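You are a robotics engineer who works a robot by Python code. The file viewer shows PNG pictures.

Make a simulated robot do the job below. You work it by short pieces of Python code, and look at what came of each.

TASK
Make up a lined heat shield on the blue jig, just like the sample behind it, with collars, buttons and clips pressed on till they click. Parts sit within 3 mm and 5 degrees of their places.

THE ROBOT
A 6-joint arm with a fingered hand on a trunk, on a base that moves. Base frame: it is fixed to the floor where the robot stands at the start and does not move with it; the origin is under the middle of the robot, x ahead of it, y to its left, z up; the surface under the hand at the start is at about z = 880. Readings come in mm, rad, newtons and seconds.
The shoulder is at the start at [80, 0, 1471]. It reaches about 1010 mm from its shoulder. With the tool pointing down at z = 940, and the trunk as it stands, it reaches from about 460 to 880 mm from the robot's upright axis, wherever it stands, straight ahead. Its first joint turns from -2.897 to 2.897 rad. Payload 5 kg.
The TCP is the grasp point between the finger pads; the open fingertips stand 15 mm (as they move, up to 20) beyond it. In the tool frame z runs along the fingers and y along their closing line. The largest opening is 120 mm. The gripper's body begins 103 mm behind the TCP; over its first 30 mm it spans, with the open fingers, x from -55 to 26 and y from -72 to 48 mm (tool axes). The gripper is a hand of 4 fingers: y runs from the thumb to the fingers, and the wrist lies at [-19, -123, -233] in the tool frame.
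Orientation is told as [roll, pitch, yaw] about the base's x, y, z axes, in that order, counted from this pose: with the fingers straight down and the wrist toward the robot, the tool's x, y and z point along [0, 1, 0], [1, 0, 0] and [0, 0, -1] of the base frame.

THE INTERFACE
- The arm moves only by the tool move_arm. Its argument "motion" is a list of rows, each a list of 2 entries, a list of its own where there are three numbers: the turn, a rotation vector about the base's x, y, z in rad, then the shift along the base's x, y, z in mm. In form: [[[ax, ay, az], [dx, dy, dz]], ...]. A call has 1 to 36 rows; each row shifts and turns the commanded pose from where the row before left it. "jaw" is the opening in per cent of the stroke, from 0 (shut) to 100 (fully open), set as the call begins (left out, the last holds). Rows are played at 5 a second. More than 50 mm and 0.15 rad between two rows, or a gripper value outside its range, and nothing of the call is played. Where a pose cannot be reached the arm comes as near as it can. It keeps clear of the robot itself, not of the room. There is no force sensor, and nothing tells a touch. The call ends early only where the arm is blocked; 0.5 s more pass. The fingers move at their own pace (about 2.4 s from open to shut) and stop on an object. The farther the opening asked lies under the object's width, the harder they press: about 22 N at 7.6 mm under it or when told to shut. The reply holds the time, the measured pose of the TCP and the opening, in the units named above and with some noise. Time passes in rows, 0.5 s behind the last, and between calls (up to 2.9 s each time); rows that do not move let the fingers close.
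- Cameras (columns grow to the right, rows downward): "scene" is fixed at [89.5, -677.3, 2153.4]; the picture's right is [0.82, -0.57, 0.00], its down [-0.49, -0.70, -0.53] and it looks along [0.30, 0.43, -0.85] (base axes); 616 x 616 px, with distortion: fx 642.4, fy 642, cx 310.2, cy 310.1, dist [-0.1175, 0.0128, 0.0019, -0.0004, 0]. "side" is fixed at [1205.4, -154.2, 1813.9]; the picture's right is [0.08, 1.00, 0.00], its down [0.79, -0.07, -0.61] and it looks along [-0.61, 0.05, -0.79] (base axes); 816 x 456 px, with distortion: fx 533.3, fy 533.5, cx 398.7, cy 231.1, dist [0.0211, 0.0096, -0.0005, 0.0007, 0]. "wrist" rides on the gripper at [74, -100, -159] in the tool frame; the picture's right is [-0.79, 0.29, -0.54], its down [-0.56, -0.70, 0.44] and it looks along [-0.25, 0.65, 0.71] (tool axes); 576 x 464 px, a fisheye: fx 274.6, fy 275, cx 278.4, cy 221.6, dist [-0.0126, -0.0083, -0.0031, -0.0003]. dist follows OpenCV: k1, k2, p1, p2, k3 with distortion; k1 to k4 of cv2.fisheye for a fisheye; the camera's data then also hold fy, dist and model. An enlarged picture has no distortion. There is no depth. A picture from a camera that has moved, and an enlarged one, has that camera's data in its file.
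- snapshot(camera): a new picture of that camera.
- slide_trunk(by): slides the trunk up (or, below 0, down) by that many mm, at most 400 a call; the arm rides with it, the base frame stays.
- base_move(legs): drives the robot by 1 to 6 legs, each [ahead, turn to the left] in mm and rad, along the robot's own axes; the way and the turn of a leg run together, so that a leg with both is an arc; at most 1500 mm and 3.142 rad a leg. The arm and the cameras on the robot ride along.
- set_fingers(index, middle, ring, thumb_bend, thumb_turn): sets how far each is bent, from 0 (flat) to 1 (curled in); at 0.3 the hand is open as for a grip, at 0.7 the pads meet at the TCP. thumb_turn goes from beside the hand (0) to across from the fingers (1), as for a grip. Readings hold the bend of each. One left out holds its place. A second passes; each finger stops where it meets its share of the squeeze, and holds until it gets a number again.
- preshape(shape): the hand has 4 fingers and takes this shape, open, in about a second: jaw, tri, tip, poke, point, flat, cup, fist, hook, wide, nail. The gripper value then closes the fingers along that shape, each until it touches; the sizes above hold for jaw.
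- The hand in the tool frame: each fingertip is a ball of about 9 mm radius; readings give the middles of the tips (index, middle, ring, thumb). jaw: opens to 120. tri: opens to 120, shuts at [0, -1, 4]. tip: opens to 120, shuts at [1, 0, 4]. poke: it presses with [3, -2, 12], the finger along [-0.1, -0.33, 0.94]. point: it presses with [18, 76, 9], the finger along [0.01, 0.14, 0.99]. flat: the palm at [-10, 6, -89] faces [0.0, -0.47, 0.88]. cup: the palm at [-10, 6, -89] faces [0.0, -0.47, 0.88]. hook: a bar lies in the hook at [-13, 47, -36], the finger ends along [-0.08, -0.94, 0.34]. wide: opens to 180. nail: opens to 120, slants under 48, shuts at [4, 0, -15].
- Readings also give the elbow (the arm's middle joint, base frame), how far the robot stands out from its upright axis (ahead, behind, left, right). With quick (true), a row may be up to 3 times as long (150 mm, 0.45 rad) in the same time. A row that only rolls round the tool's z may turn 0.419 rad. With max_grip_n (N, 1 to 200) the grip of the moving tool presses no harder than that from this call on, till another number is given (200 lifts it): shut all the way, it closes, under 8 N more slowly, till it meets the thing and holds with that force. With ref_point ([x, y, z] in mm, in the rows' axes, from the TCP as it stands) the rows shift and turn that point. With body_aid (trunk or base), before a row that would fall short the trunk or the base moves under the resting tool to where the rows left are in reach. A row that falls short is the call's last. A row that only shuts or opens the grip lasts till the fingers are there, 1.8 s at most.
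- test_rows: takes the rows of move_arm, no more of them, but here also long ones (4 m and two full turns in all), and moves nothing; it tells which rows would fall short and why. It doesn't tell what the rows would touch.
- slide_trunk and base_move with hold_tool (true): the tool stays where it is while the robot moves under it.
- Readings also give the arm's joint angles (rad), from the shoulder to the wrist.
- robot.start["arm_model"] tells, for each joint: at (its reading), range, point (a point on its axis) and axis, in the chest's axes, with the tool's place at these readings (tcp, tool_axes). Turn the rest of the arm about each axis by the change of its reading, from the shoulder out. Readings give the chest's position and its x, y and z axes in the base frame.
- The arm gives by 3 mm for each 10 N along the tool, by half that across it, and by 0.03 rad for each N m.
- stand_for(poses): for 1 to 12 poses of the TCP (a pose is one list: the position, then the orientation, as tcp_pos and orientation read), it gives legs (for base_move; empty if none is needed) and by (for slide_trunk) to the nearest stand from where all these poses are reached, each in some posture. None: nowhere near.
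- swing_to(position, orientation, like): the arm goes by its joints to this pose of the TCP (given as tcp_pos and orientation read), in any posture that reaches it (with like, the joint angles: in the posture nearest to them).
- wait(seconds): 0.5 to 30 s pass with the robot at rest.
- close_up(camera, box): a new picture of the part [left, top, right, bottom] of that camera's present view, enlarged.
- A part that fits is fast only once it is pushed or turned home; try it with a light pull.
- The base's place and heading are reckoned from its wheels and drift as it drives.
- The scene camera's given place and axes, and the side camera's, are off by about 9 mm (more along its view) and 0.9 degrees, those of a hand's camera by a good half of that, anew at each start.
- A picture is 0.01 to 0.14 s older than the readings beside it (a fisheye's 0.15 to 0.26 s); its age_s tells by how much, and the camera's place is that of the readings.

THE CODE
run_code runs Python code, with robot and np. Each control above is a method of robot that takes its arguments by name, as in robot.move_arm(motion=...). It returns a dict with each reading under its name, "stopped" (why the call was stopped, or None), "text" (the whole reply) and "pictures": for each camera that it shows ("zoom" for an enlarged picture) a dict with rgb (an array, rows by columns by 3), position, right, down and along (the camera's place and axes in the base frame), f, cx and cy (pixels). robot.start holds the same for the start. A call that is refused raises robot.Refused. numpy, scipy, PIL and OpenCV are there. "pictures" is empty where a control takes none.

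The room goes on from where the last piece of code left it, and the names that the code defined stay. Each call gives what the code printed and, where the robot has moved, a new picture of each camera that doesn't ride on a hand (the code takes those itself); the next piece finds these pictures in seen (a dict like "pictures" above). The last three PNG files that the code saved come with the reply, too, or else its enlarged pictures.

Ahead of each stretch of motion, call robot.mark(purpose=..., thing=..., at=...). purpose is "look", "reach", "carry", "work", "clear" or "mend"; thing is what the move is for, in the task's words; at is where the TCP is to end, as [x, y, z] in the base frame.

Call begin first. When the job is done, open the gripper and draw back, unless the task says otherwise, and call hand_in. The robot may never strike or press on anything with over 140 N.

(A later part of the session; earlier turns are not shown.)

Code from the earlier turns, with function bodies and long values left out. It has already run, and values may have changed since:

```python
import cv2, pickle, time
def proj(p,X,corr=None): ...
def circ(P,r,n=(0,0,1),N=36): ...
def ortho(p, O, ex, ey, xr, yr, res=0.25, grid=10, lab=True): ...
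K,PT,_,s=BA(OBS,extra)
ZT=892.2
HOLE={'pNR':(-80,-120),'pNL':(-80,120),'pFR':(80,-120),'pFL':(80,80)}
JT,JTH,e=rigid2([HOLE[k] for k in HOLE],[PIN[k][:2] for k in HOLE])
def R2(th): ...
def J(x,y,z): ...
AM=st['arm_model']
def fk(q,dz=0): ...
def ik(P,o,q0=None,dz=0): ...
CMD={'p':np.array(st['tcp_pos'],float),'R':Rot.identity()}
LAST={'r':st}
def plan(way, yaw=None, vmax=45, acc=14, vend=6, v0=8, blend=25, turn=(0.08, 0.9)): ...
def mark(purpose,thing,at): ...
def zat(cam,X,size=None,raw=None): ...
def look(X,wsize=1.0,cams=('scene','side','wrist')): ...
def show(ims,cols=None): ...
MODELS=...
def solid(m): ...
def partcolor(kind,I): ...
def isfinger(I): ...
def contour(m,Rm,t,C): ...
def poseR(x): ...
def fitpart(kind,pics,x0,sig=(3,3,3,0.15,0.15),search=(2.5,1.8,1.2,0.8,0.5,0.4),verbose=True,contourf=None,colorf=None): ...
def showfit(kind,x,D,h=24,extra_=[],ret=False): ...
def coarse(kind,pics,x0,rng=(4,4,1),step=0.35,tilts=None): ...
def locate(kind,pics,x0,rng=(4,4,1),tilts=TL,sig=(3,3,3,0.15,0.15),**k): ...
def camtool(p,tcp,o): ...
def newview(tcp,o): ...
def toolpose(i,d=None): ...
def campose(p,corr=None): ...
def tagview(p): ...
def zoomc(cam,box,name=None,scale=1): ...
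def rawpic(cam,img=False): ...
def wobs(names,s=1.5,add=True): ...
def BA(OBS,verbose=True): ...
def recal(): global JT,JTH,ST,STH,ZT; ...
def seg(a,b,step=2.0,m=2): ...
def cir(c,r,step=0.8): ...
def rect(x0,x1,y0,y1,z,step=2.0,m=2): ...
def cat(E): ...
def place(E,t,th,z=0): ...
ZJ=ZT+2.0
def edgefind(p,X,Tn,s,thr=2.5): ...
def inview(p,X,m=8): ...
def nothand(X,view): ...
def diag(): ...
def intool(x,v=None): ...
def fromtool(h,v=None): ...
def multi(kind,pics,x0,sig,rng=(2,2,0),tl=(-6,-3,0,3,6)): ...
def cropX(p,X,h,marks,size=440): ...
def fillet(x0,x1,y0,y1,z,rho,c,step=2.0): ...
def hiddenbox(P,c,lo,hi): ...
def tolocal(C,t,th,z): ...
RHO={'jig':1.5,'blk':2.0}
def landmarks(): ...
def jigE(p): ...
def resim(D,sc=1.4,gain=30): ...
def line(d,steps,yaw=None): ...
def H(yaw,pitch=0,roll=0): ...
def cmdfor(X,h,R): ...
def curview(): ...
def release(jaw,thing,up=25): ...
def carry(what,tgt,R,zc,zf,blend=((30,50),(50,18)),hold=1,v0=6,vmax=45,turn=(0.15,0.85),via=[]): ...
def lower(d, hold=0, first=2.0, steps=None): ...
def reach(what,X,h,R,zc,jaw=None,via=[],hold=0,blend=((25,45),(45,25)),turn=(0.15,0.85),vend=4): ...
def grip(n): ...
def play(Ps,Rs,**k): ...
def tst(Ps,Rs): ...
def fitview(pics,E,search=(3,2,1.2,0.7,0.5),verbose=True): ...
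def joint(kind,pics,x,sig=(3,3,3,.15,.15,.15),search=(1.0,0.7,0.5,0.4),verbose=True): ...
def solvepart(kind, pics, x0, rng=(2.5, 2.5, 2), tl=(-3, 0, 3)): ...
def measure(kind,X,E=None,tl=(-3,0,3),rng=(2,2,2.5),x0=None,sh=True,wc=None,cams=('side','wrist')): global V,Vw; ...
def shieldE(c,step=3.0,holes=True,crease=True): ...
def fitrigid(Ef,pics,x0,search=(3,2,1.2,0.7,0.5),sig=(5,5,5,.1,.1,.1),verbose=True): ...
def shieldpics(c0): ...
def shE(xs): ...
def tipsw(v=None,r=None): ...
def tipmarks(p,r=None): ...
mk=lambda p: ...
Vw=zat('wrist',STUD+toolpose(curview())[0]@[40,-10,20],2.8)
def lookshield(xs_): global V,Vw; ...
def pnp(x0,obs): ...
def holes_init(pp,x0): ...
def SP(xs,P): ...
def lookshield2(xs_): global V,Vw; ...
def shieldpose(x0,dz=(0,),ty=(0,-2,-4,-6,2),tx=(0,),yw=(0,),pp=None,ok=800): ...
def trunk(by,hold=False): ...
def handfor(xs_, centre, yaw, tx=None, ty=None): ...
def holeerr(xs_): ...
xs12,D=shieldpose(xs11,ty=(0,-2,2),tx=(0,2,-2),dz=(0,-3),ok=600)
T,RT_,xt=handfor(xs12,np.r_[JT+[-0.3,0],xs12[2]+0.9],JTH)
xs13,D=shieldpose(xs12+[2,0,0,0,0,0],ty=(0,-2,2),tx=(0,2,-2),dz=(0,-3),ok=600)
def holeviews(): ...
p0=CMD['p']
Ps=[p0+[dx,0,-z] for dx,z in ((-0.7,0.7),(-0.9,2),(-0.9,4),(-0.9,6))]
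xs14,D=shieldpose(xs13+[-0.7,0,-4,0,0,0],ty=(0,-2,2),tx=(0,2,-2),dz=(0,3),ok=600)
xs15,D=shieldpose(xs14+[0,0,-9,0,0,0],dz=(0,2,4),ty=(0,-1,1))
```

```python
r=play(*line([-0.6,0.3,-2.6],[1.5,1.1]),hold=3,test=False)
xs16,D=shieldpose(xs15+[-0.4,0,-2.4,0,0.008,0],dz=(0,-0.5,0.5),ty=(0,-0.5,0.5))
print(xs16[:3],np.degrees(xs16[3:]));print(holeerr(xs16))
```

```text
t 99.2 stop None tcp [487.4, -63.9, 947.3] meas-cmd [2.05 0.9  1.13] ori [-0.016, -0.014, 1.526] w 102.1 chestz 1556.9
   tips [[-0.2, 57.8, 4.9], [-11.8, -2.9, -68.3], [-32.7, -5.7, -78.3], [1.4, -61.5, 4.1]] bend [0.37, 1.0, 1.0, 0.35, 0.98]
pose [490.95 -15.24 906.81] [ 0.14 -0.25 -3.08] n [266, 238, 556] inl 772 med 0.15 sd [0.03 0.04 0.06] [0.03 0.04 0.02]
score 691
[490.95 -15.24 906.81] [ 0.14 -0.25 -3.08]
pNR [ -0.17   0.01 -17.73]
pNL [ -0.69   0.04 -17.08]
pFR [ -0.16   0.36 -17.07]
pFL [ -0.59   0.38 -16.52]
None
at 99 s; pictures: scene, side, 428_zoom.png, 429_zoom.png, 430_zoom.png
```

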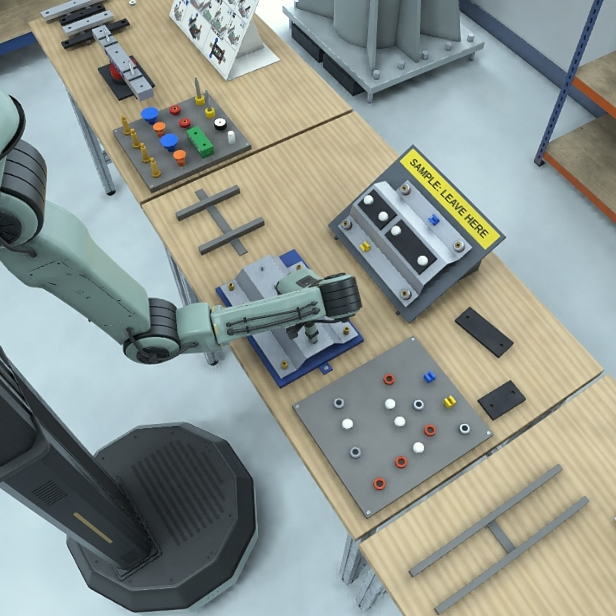

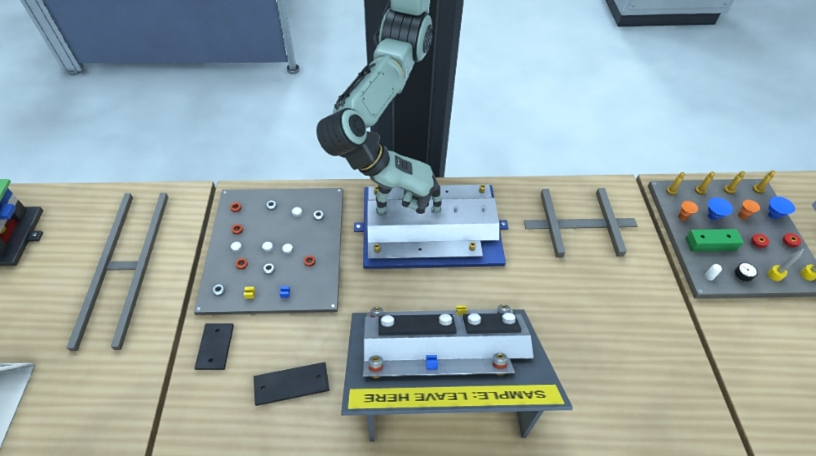

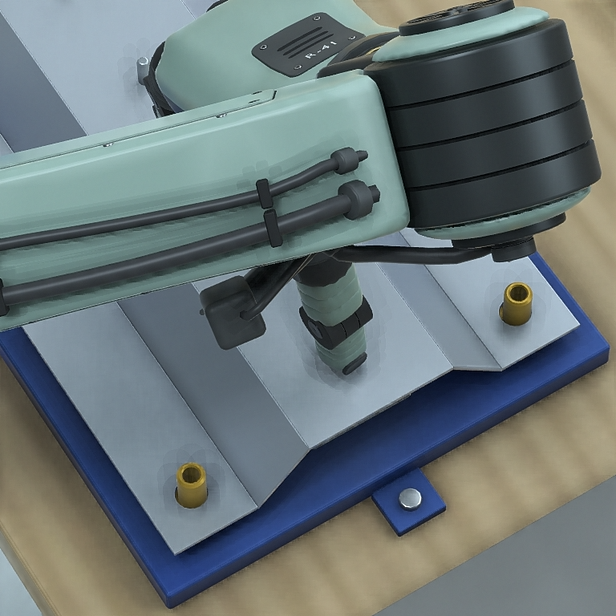

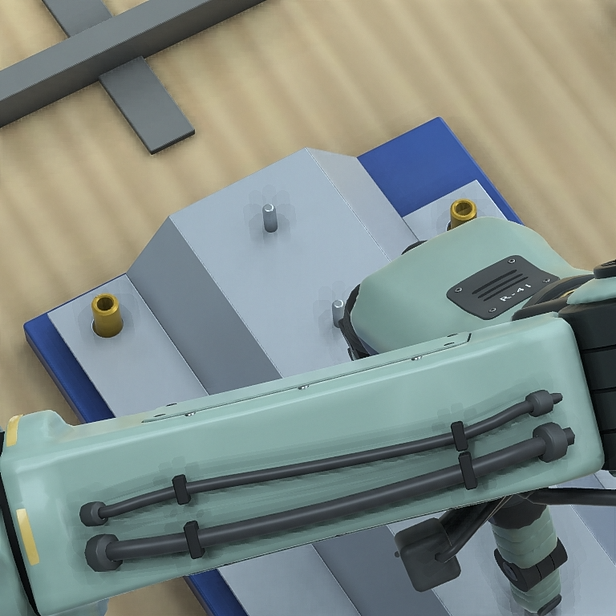

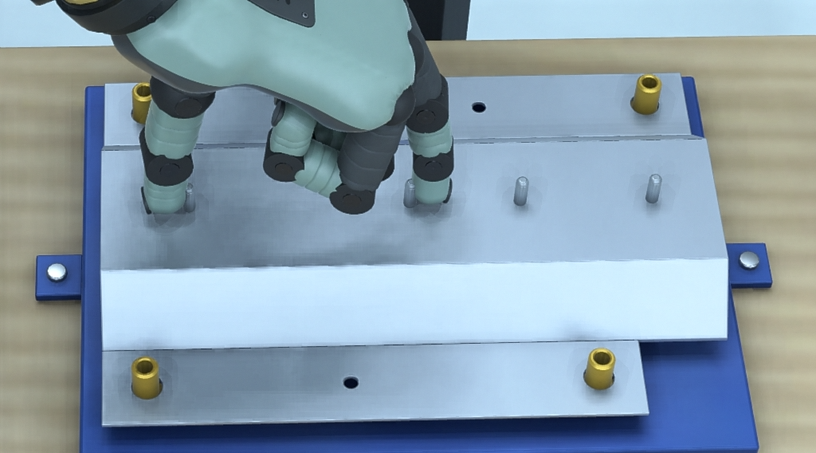

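```python
print(AM['range'],LAST['r']['joint angles'],LAST['r'].get('elbow'))
def feas(P,yaw,dz,q0=None):
    q=np.array(AM['at'] if q0 is None else q0)
    P=np.array(P,float)
    for u in (0.3,0.6,1):
        q,c=ik(P,np.radians([0,-3,yaw*u]),q,dz)
    el=fk(q,dz)[2][3]
    return q,c,el
T={k:np.r_[PT[k][:2],890] for k in ['rg0','rg1','rg2','rg3','co0','co1','co2','co3','clB','clY']}
T.update({k:J(*HOLE[k],905) for k in HOLE});T.update({k+'hi':J(*HOLE[k],960) for k in HOLE})
for dz in (85,0):
  print('dz',dz)
  for k,P in T.items():
    s=''
    for yaw in (-90,-70,-50,0,50,87):
        q,c,el=feas(P,yaw,dz);s+=' | %4d %s q6 %5.2f q4 %5.2f ex %4.0f'%(yaw,'ok' if c<1e-8 else 'NO',q[5],q[3],el[0])
    print('%-6s'%k,s)
```

```text
34 ex  192 |  -50 ok q6 -0.94 q4  1.42 ex  167 |    0 ok q6 -1.02 q4  1.30 ex  180 |   50 ok q6 -1.41 q4  0.71 ex  270 |   87 NO q6 -1.46 q4  0.21 ex  341
rg1     |  -90 ok q6 -1.09 q4  0.92 ex  270 |  -70 ok q6 -0.92 q4  1.08 ex  233 |  -50 ok q6 -0.79 q4  1.13 ex  213 |    0 ok q6 -0.98 q4  0.82 ex  231 |   50 NO q6 -1.19 q4  0.21 ex  291 |   87 NO q6 -1.38 q4  0.21 ex  315
rg2     |  -90 ok q6 -1.11 q4  1.24 ex  196 |  -70 ok q6 -0.93 q4  1.33 ex  169 |  -50 ok q6 -0.85 q4  1.34 ex  157 |    0 ok q6 -1.15 q4  1.04 ex  177 |   50 NO q6 -1.33 q4  0.21 ex  251 |   87 NO q6 -1.50 q4  0.21 ex  281
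rg3     |  -90 ok q6 -1.09 q4  1.39 ex  155 |  -70 ok q6 -0.92 q4  1.45 ex  134 |  -50 ok q6 -0.88 q4  1.45 ex  128 |    0 ok q6 -1.24 q4  1.13 ex  148 |   50 NO q6 -1.41 q4  0.21 ex  221 |   87 NO q6 -1.56 q4  0.21 ex  255
co0     |  -90 ok q6 -1.37 q4  1.60 ex  113 |  -70 ok q6 -1.12 q4  1.69 ex   79 |  -50 ok q6 -0.94 q4  1.74 ex   63 |    0 ok q6 -1.16 q4  1.62 ex   98 |   50 ok q6 -1.66 q4  1.24 ex  171 |   87 ok q6 -1.87 q4  0.89 ex  237
co1     |  -90 ok q6 -1.18 q4  0.99 ex  268 |  -70 ok q6 -0.99 q4  1.15 ex  228 |  -50 ok q6 -0.85 q4  1.22 ex  206 |    0 ok q6 -0.99 q4  1.01 ex  221 |   50 NO q6 -1.20 q4  0.21 ex  307 |   87 NO q6 -1.40 q4  0.21 ex  330
co2     |  -90 ok q6 -1.19 q4  1.55 ex  122 |  -70 ok q6 -0.99 q4  1.62 ex  100 |  -50 ok q6 -0.90 q4  1.63 ex   94 |    0 ok q6 -1.26 q4  1.41 ex  125 |   50 ok q6 -1.67 q4  0.91 ex  187 |   87 NO q6 -1.64 q4  0.21 ex  268
co3     |  -90 NO q6 -0.81 q4  0.21 ex  362 |  -70 ok q6 -0.73 q4  0.58 ex  311 |  -50 ok q6 -0.62 q4  0.70 ex  283 |    0 NO q6 -0.69 q4  0.21 ex  300 |   50 NO q6 -1.05 q4  0.21 ex  306 |   87 NO q6 -1.25 q4  0.21 ex  325
clB     |  -90 ok q6 -1.15 q4  0.70 ex  328 |  -70 ok q6 -0.99 q4  0.96 ex  278 |  -50 ok q6 -0.83 q4  1.07 ex  249 |    0 ok q6 -0.89 q4  0.89 ex  257 |   50 NO q6 -1.11 q4  0.21 ex  334 |   87 NO q6 -1.31 q4  0.21 ex  353
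clY     |  -90 ok q6 -0.97 q4  0.40 ex  357 |  -70 ok q6 -0.86 q4  0.78 ex  298 |  -50 ok q6 -0.73 q4  0.89 ex  269 |    0 ok q6 -0.80 q4  0.50 ex  290 |   50 NO q6 -1.07 q4  0.21 ex  320 |   87 NO q6 -1.28 q4  0.21 ex  340
pNR     |  -90 ok q6 -1.63 q4  1.82 ex   44 |  -70 ok q6 -1.36 q4  1.91 ex   -1 |  -50 ok q6 -1.08 q4  1.97 ex  -32 |    0 ok q6 -1.07 q4  1.94 ex    2 |   50 ok q6 -1.67 q4  1.71 ex   88 |   87 ok q6 -1.99 q4  1.49 ex  149
pNL     |  -90 ok q6 -2.02 q4  1.57 ex  127 |  -70 ok q6 -1.85 q4  1.70 ex   91 |  -50 ok q6 -1.62 q4  1.81 ex   55 |    0 ok q6 -0.96 q4  1.98 ex  -29 |   50 ok q6 -1.20 q4  1.90 ex    5 |   87 ok q6 -1.64 q4  1.71 ex   90
pFR     |  -90 ok q6 -1.57 q4  1.37 ex  205 |  -70 ok q6 -1.36 q4  1.52 ex  159 |  -50 ok q6 -1.13 q4  1.62 ex  124 |    0 ok q6 -1.01 q4  1.62 ex  118 |   50 ok q6 -1.47 q4  1.29 ex  204 |   87 ok q6 -1.73 q4  0.88 ex  289
pFL     |  -90 ok q6 -1.78 q4  1.17 ex  244 |  -70 ok q6 -1.61 q4  1.36 ex  197 |  -50 ok q6 -1.40 q4  1.51 ex  155 |    0 ok q6 -0.95 q4  1.68 ex  101 |   50 ok q6 -1.25 q4  1.49 ex  165 |   87 ok q6 -1.60 q4  1.17 ex  254
pNRhi   |  -90 ok q6 -1.75 q4  1.98 ex   45 |  -70 ok q6 -1.49 q4  2.07 ex    0 |  -50 ok q6 -1.22 q4  2.13 ex  -33 |    0 ok q6 -1.22 q4  2.10 ex    2 |   50 ok q6 -1.79 q4  1.86 ex   89 |   87 ok q6 -2.11 q4  1.65 ex  150
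pNLhi   |  -90 ok q6 -2.15 q4  1.73 ex  128 |  -70 ok q6 -1.97 q4  1.85 ex   93 |  -50 ok q6 -1.75 q4  1.97 ex   57 |    0 ok q6 -1.11 q4  2.14 ex  -29 |   50 ok q6 -1.34 q4  2.06 ex    6 |   87 ok q6 -1.76 q4  1.87 ex   92
pFRhi   |  -90 ok q6 -1.70 q4  1.53 ex  204 |  -70 ok q6 -1.49 q4  1.67 ex  160 |  -50 ok q6 -1.28 q4  1.77 ex  126 |    0 ok q6 -1.16 q4  1.78 ex  120 |   50 ok q6 -1.60 q4  1.46 ex  202 |   87 ok q6 -1.88 q4  1.10 ex  279
pFLhi   |  -90 ok q6 -1.91 q4  1.35 ex  240 |  -70 ok q6 -1.73 q4  1.52 ex  196 |  -50 ok q6 -1.52 q4  1.67 ex  156 |    0 ok q6 -1.11 q4  1.84 ex  103 |   50 ok q6 -1.39 q4  1.65 ex  166 |   87 ok q6 -1.72 q4  1.35 ex  250
dz 0
rg0     |  -90 ok q6 -1.52 q4  1.46 ex  228 |  -70 ok q6 -1.33 q4  1.59 ex  191 |  -50 ok q6 -1.17 q4  1.67 ex  167 |    0 ok q6 -1.25 q4  1.56 ex  178 |   50 ok q6 -1.65 q4  1.09 ex  253 |   87 ok q6 -1.75 q4  0.44 ex  340
rg1     |  -90 ok q6 -1.32 q4  1.23 ex  258 |  -70 ok q6 -1.15 q4  1.36 ex  226 |  -50 ok q6 -1.05 q4  1.41 ex  208 |    0 ok q6 -1.22 q4  1.16 ex  220 |   50 NO q6 -1.38 q4  0.21 ex  302 |   87 NO q6 -1.56 q4  0.21 ex  327
rg2     |  -90 ok q6 -1.32 q4  1.50 ex  193 |  -70 ok q6 -1.16 q4  1.58 ex  168 |  -50 ok q6 -1.10 q4  1.60 ex  156 |    0 ok q6 -1.36 q4  1.33 ex  173 |   50 ok q6 -1.66 q4  0.62 ex  239 |   87 NO q6 -1.69 q4  0.21 ex  292
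rg3     |  -90 ok q6 -1.30 q4  1.64 ex  155 |  -70 ok q6 -1.16 q4  1.70 ex  135 |  -50 ok q6 -1.12 q4  1.69 ex  128 |    0 ok q6 -1.45 q4  1.41 ex  146 |   50 ok q6 -1.79 q4  0.81 ex  201 |   87 NO q6 -1.76 q4  0.21 ex  265
co0     |  -90 ok q6 -1.56 q4  1.84 ex  115 |  -70 ok q6 -1.34 q4  1.93 ex   82 |  -50 ok q6 -1.18 q4  1.98 ex   66 |    0 ok q6 -1.38 q4  1.86 ex  100 |   50 ok q6 -1.85 q4  1.50 ex  169 |   87 ok q6 -2.11 q4  1.22 ex  227
co1     |  -90 ok q6 -1.40 q4  1.29 ex  258 |  -70 ok q6 -1.22 q4  1.43 ex  223 |  -50 ok q6 -1.09 q4  1.49 ex  202 |    0 ok q6 -1.22 q4  1.31 ex  214 |   50 ok q6 -1.51 q4  0.57 ex  295 |   87 NO q6 -1.58 q4  0.21 ex  344
co2     |  -90 ok q6 -1.40 q4  1.79 ex  124 |  -70 ok q6 -1.22 q4  1.86 ex  102 |  -50 ok q6 -1.15 q4  1.87 ex   96 |    0 ok q6 -1.47 q4  1.66 ex  125 |   50 ok q6 -1.89 q4  1.23 ex  180 |   87 ok q6 -2.07 q4  0.89 ex  236
co3     |  -90 ok q6 -1.17 q4  0.82 ex  324 |  -70 ok q6 -1.03 q4  1.01 ex  287 |  -50 ok q6 -0.93 q4  1.08 ex  265 |    0 ok q6 -1.04 q4  0.71 ex  277 |   50 NO q6 -1.23 q4  0.21 ex  316 |   87 NO q6 -1.43 q4  0.21 ex  336
clB     |  -90 ok q6 -1.39 q4  1.08 ex  306 |  -70 ok q6 -1.22 q4  1.26 ex  267 |  -50 ok q6 -1.08 q4  1.36 ex  241 |    0 ok q6 -1.13 q4  1.21 ex  246 |   50 NO q6 -1.30 q4  0.21 ex  348 |   87 NO q6 -1.50 q4  0.21 ex  367
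clY     |  -90 ok q6 -1.28 q4  0.94 ex  318 |  -70 ok q6 -1.12 q4  1.13 ex  280 |  -50 ok q6 -1.00 q4  1.21 ex  257 |    0 ok q6 -1.10 q4  0.98 ex  265 |   50 NO q6 -1.26 q4  0.21 ex  333 |   87 NO q6 -1.46 q4  0.21 ex  352
pNR     |  -90 ok q6 -1.82 q4  2.05 ex   50 |  -70 ok q6 -1.56 q4  2.15 ex    4 |  -50 ok q6 -1.30 q4  2.21 ex  -29 |    0 ok q6 -1.30 q4  2.19 ex    5 |   50 ok q6 -1.86 q4  1.94 ex   93 |   87 ok q6 -2.18 q4  1.72 ex  153
pNL     |  -90 ok q6 -2.22 q4  1.81 ex  132 |  -70 ok q6 -2.03 q4  1.93 ex   97 |  -50 ok q6 -1.81 q4  2.04 ex   60 |    0 ok q6 -1.20 q4  2.22 ex  -26 |   50 ok q6 -1.42 q4  2.14 ex   10 |   87 ok q6 -1.83 q4  1.94 ex   97
pFR     |  -90 ok q6 -1.76 q4  1.61 ex  207 |  -70 ok q6 -1.56 q4  1.75 ex  164 |  -50 ok q6 -1.35 q4  1.85 ex  130 |    0 ok q6 -1.24 q4  1.86 ex  124 |   50 ok q6 -1.66 q4  1.54 ex  204 |   87 ok q6 -1.95 q4  1.20 ex  278
pFL     |  -90 ok q6 -1.98 q4  1.43 ex  241 |  -70 ok q6 -1.80 q4  1.60 ex  199 |  -50 ok q6 -1.59 q4  1.75 ex  160 |    0 ok q6 -1.19 q4  1.91 ex  108 |   50 ok q6 -1.46 q4  1.73 ex  170 |   87 ok q6 -1.79 q4  1.43 ex  251
pNRhi   |  -90 ok q6 -1.95 q4  2.18 ex   67 |  -70 ok q6 -1.71 q4  2.28 ex   21 |  -50 ok q6 -1.46 q4  2.35 ex  -14 |    0 ok q6 -1.46 q4  2.32 ex   17 |   50 ok q6 -1.98 q4  2.06 ex  104 |   87 ok q6 -2.30 q4  1.85 ex  163
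pNLhi   |  -90 ok q6 -2.33 q4  1.93 ex  143 |  -70 ok q6 -2.15 q4  2.05 ex  109 |  -50 ok q6 -1.94 q4  2.17 ex   73 |    0 ok q6 -1.37 q4  2.36 ex  -12 |   50 ok q6 -1.57 q4  2.27 ex   27 |   87 ok q6 -1.95 q4  2.07 ex  113
pFRhi   |  -90 ok q6 -1.88 q4  1.73 ex  218 |  -70 ok q6 -1.68 q4  1.87 ex  178 |  -50 ok q6 -1.50 q4  1.97 ex  145 |    0 ok q6 -1.40 q4  1.98 ex  138 |   50 ok q6 -1.78 q4  1.66 ex  213 |   87 ok q6 -2.07 q4  1.34 ex  281
pFLhi   |  -90 ok q6 -2.09 q4  1.56 ex  249 |  -70 ok q6 -1.91 q4  1.72 ex  209 |  -50 ok q6 -1.72 q4  1.87 ex  172 |    0 ok q6 -1.36 q4  2.04 ex  123 |   50 ok q6 -1.59 q4  1.85 ex  183 |   87 ok q6 -1.90 q4  1.56 ex  260
at 99 s; pictures: none, as the robot has not moved
```

```python
p0=CMD['p'].copy()
mark('clear','heat shield',p0+[0,0,42])
Ps=[p0,p0,p0+[0,0,5],p0+[0,0,17],p0+[0,0,32],p0+[0,0,42]]
r=play(Ps,[CMD['R']]*len(Ps),jaw=97)
xs17,D=shieldpose(xs16+[0,0,-0.4,0,0,0],dz=(0,),ty=(0,))
print(xs17[:3],np.degrees(xs17[3:]));print(holeerr(xs17))
```

```text
t 101.8 stop None tcp [484.9, -63.7, 989.7] meas-cmd [-0.45  1.1   1.53] ori [-0.018, -0.016, 1.526] w 111.7 chestz 1556.9
   tips [[-0.2, 67.3, 4.2], [-11.0, -3.9, -55.8], [-33.2, -8.4, -65.6], [-0.2, -68.6, 2.6]] bend [0.32, 0.93, 0.95, 0.15, 0.99]
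pose [491.01 -15.23 906.08] [ 0.03  0.01 -3.04] n [299, 204, 577] inl 756 med 0.16 sd [0.03 0.04 0.06] [0.03 0.04 0.02]
score 686
[491.01 -15.23 906.08] [ 0.03  0.01 -3.04]
pNR [ -0.05  -0.03 -17.85]
pNL [ -0.7    0.   -17.72]
pFR [ -0.03   0.4  -17.89]
pFL [ -0.57   0.43 -17.78]
None
at 102 s; pictures: scene, side, 434_zoom.png, 435_zoom.png, 436_zoom.png
```

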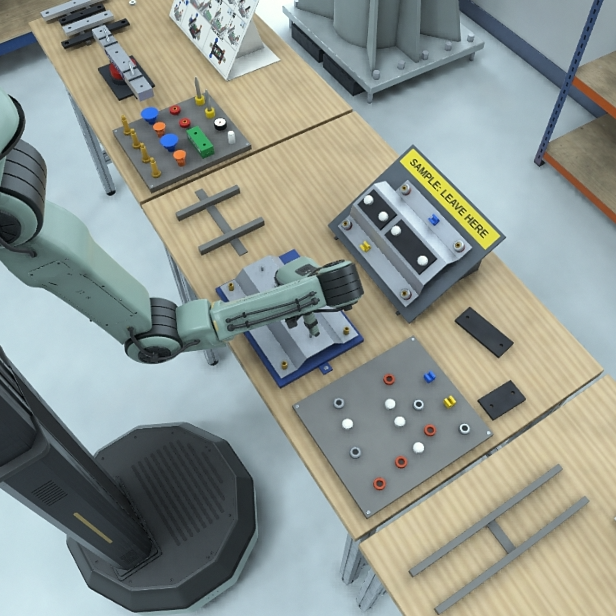

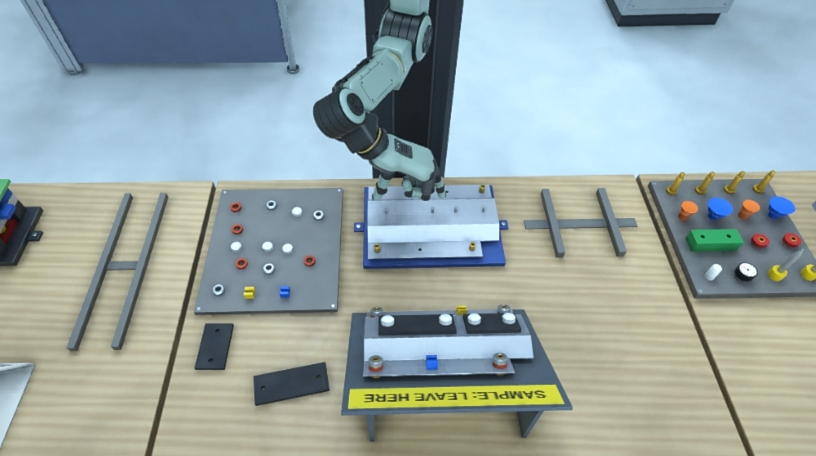

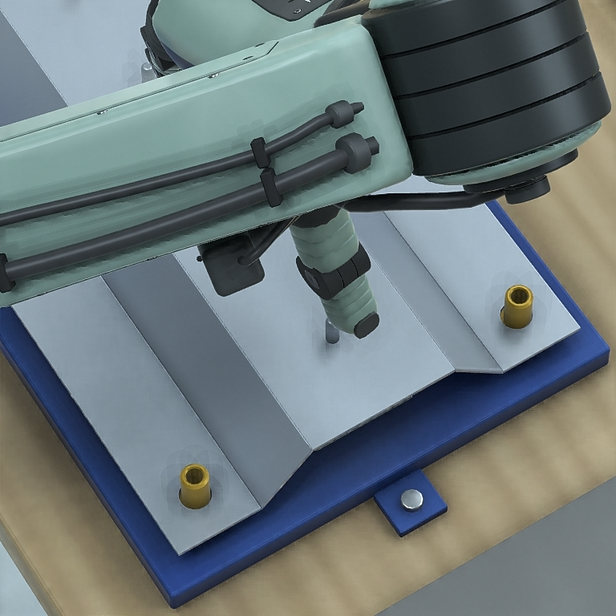

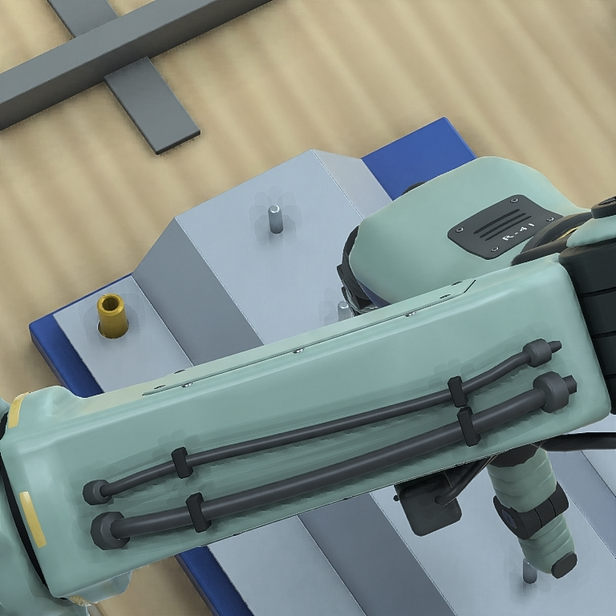

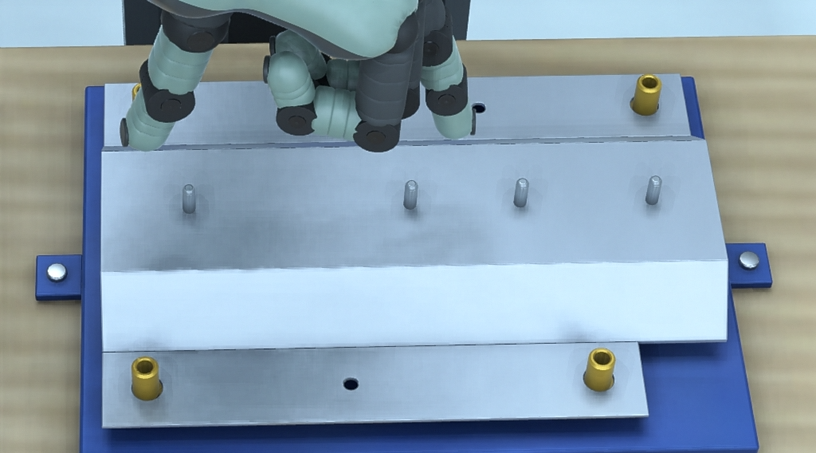

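```python
XS=xs17.copy();ZS=XS[2]
HN=np.array([3.3,-0.5,-15.7]);NH=13.4
R=H(-60)
X=np.r_[PT['rg0'][:2],ZT+NH+10]
T=cmdfor(X,HN,R);print(T)
mark('reach','red ring',T-[0,0,10])
Ps,Rs=plan([[530,-150,1000],[T[0],T[1],985],T],R,blend=[(60,60),(60,45)],v0=8,acc=12,vend=4,turn=(0.02,0.85))
print(len(Ps),tst(Ps,Rs))
r=play(Ps,Rs,jaw=27,hold=3)
V=look(np.r_[PT['rg0'][:2],905],1.0)
show([cropX(V[c],np.r_[PT['rg0'][:2],910],45,tipmarks(V[c]),600) for c in V])
```

```text
[ 570.61 -284.49  899.58]
24 every row is in reach
t 107.3 stop None tcp [571.9, -283.5, 899.8] meas-cmd [1.29 0.99 0.22] ori [0.0, 0.005, -1.043] w 32.3 chestz 1556.9
   tips [[3.3, 26.7, -14.5], [-11.6, -4.2, -56.1], [-33.3, -7.2, -65.4], [3.5, -26.8, -16.3]] bend [0.7, 0.93, 0.95, 0.48, 1.0]
at 107 s; pictures: scene, side, v0077.png
```

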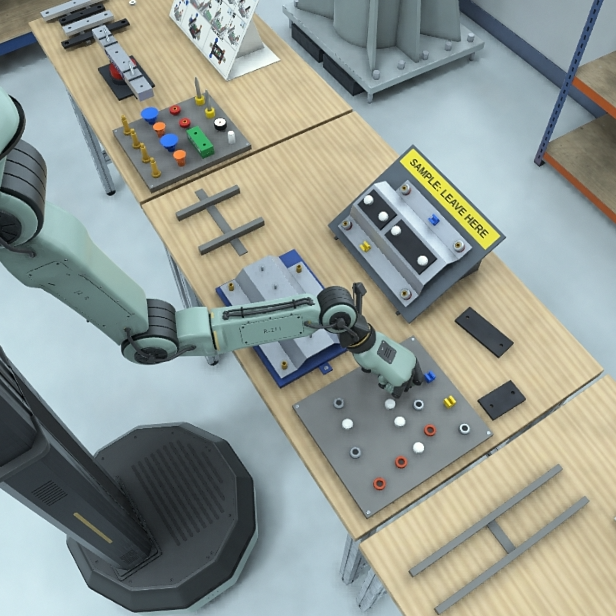

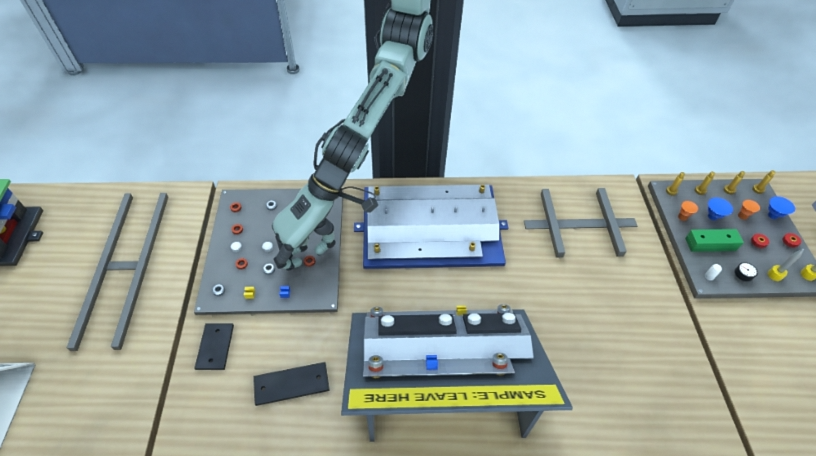

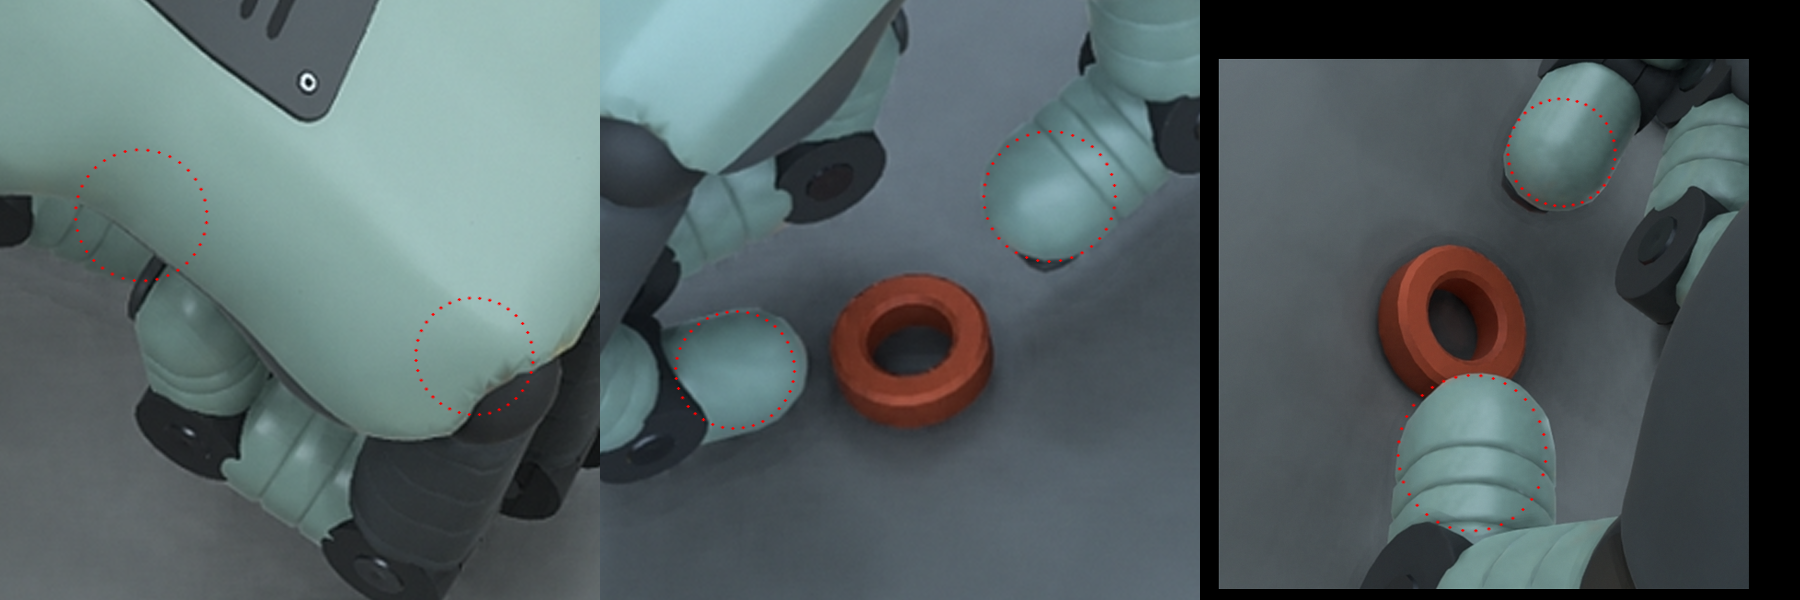

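```python
def staticE(p):
    C=campose(p)[1];c=tolocal(C,JT,JTH,ZJ);E=fillet(-110,110,-150,150,0,RHO['jig'],c)
    P,T_=cat(E+[place(e,R2(-JTH)@(-JT),-JTH,-ZJ) for e in landmarks()])
    m=~hiddenbox(P,c,(-101,-141,9),(101,141,13))&~hiddenbox(P,c,(-50,-141,9),(50,141,38))
    return cat([place((P[m],T_[m]),JT,JTH,ZJ),shE(XS)(p)])
STATIC=staticE
x,ims=measure('ring',np.r_[PT['rg0'][:2],900],x0=np.r_[PT['rg0'][:2],ZT,0,0],tl=(0,),sh=False)
P,_=STATIC(Vw);m=inview(Vw,P)
im=Vw['rgb'].copy()
for u in proj(Vw,P[m]): cv2.circle(im,(int(u[0]),int(u[1])),1,(255,0,255),-1)
show(ims+[im])
```

```text
view 32 d [-0.42  1.36  3.67 -0.21  0.23 -0.44] n 280 inl 245 med 0.08 sd [0.09 0.06 0.25]
ring pos [ 573.62 -282.21  892.92] tilt [ 0.38 -0.32] n [195, 219] inl 386 med 0.08 sd [0.12 0.05 0.18] view moved [ 0.05 -0.02 -0.1 ]
true-cmd [ 0.34  0.31 -0.25] read-cmd [1.29 0.99 0.22] fk-cmd [-0.91  0.81  0.89] rot true-cmd [-0.56  1.06  3.72] q [0.428, 0.183, 0.0, 1.414, -0.401, -1.084, 0.712]
in tool (array([ 3.3 , -0.35,  6.41]), array([-0.01,  0.  , -1.  ]))
at 107 s; pictures: v0078.png
```

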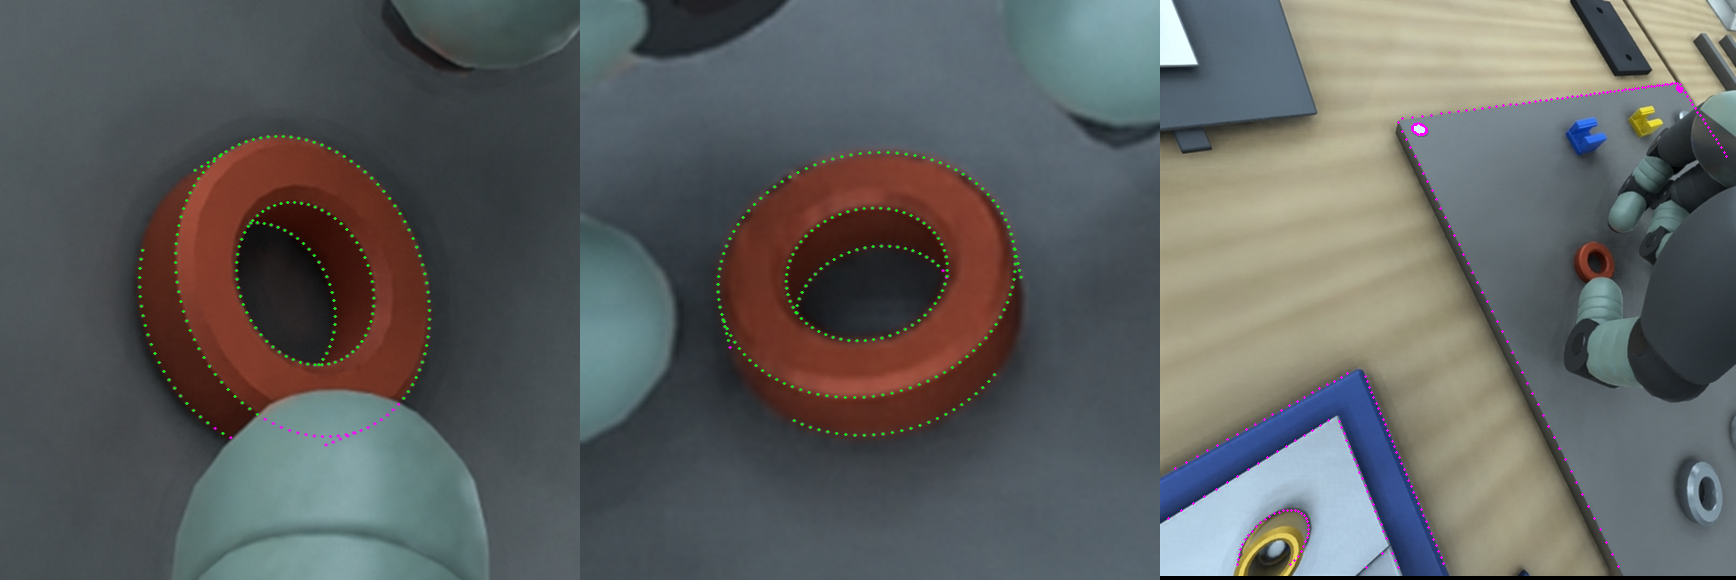

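```python
MODELS['ring']={'poly':[(7.5,0),(11,0),(12,1),(12,7),(11,8),(7.5,8),(6.5,7),(6.5,1)],'c':[(12,1),(12,7),(6.5,7),(6.5,1)],'l':[(12,1.5,7)]}
x,D=solvepart('ring',[V['wrist'],V['side']],np.r_[PT['rg0'][:2],ZT,0,0],tl=(0,))
Rt,t=toolpose(curview())
def toolplane(p,x0=3.4,yr=(-60,60),zr=(-50,12),res=0.12):
    Rt,t=toolpose(curview());return ortho(p,t+Rt[:,0]*x0,Rt[:,1],Rt[:,2],yr,zr,res,5)
def bright(im,g=0.6): return (255*(im/255.)**g).astype(np.uint8)
Vs=zat('side',t+[0,0,20],0.8);Vw2=zat('wrist',t+[0,0,15],1.3);Vc=zat('scene',t+[0,0,15],1.0)
show([bright(toolplane(Vs)),bright(toolplane(Vw2))],1)
```

```text
ring pos [ 573.52 -282.27  892.17] tilt [ 0.06 -0.03] n [208, 240] inl 424 med 0.04 sd [0.12 0.05 0.17] view moved [ 0.    0.06 -0.05]
at 107 s; pictures: v0079.png
```

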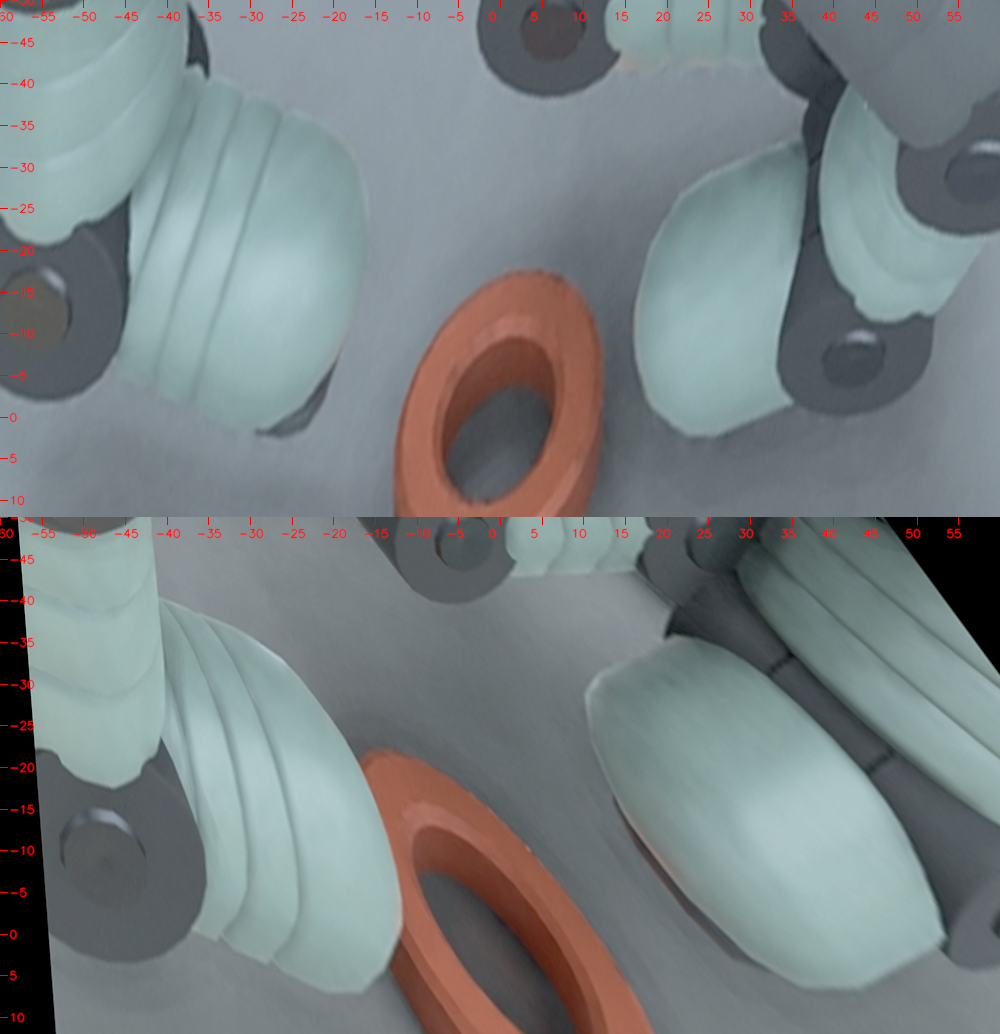

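```python
r=lower([0.0,0.0,-9.8],hold=3,steps=[3,4,2.8])
x,ims=measure('ring',np.r_[PT['rg0'][:2],900],x0=np.r_[PT['rg0'][:2],ZT,0,0],tl=(0,),sh=False)
print(tipsw()-[0,0,ZT])
show([cropX(V[c],np.r_[PT['rg0'][:2],902],36,[],700) for c in V])
```

```text
t 108.6 stop None tcp [571.7, -283.7, 889.5] meas-cmd [ 1.09  0.79 -0.28] ori [0.0, 0.005, -1.043] w 32.3 chestz 1556.9
   tips [[3.3, 26.7, -14.5], [-11.6, -4.2, -56.1], [-33.3, -7.2, -65.4], [3.5, -26.8, -16.3]] bend [0.7, 0.93, 0.95, 0.48, 1.0]
view 33 d [-1.15  1.8   2.68  0.34  0.41 -0.82] n 243 inl 219 med 0.09 sd [0.1  0.08 0.27]
ring pos [ 573.51 -282.27  892.18] tilt [ 0.02 -0.04] n [219, 235] inl 428 med 0.05 sd [0.12 0.05 0.18] view moved [ 0.07  0.07 -0.19]
true-cmd [ 0.9   0.57 -0.7 ] read-cmd [ 1.09  0.79 -0.28] fk-cmd [0.32 1.03 0.9 ] rot true-cmd [-1.22  0.95  2.76] q [0.426, 0.187, 0.0, 1.379, -0.41, -1.054, 0.728]
in tool (array([ 2.55, -0.41, -3.11]), array([-0.,  0., -1.]))
[[ 587.79 -305.32   11.41]
 [ 559.42 -286.04   53.01]
 [ 539.16 -294.34   62.34]
 [ 561.09 -258.96   13.18]]
at 109 s; pictures: scene, side, v0080.png
```

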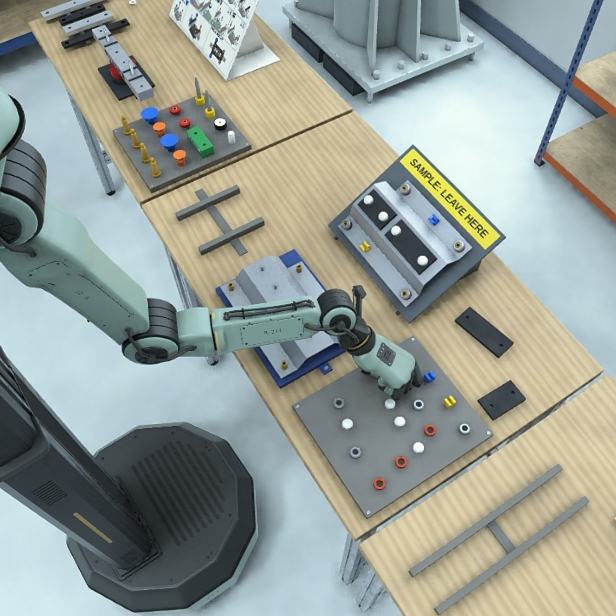

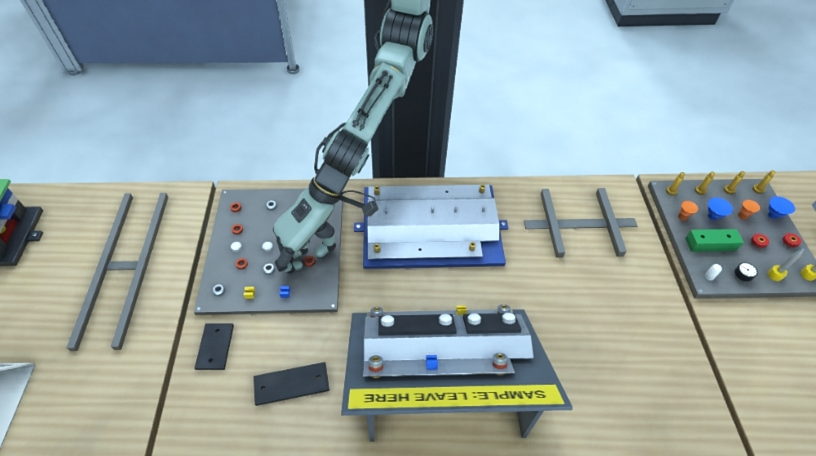

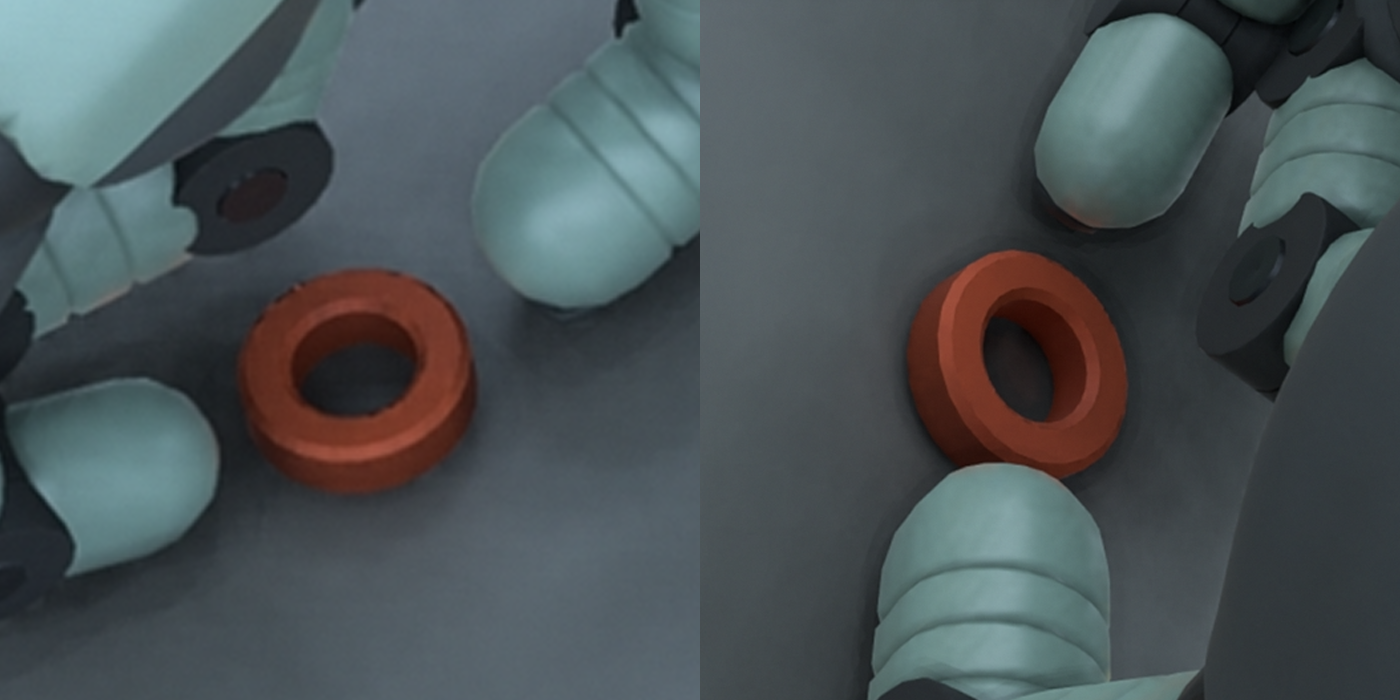

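```python
r=play(*line([-0.8,-0.45,-2.0],[1.2,0.8]),hold=3,test=False)
x,ims=measure('ring',np.r_[PT['rg0'][:2],900],x0=np.r_[PT['rg0'][:2],ZT,0,0],tl=(0,),sh=False)
print(tipsw()-[0,0,ZT])
show([bright(cropX(V[c],np.r_[PT['rg0'][:2],902],36,[],700)) for c in V])
```

```text
t 109.7 stop None tcp [569.6, -282.4, 886.8] meas-cmd [-0.21  2.54 -0.98] ori [0.0, 0.005, -1.043] w 32.3 chestz 1556.9
   tips [[3.3, 26.7, -14.5], [-11.6, -4.2, -56.1], [-33.3, -7.2, -65.4], [3.5, -26.8, -16.3]] bend [0.7, 0.93, 0.95, 0.48, 1.0]
view 34 d [ 1.34  1.53  3.78 -0.05  1.   -0.92] n 239 inl 223 med 0.07 sd [0.1  0.07 0.26]
ring pos [ 573.59 -282.25  892.3 ] tilt [0.16 0.02] n [232, 226] inl 431 med 0.05 sd [0.12 0.05 0.18] view moved [-0.08  0.07  0.11]
true-cmd [ 0.37  1.17 -0.51] read-cmd [-0.21  2.54 -0.98] fk-cmd [-0.46  1.11  1.17] rot true-cmd [1.47 1.82 3.72] q [0.428, 0.185, 0.0, 1.377, -0.41, -1.051, 0.728]
in tool (array([ 3.7 ,  0.39, -5.03]), array([-0.,  0., -1.]))
[[ 586.49 -305.2     9.53]
 [ 558.14 -286.05   51.21]
 [ 537.9  -294.4    60.53]
 [ 559.75 -258.87   11.44]]
at 110 s; pictures: scene, side, v0081.png
```

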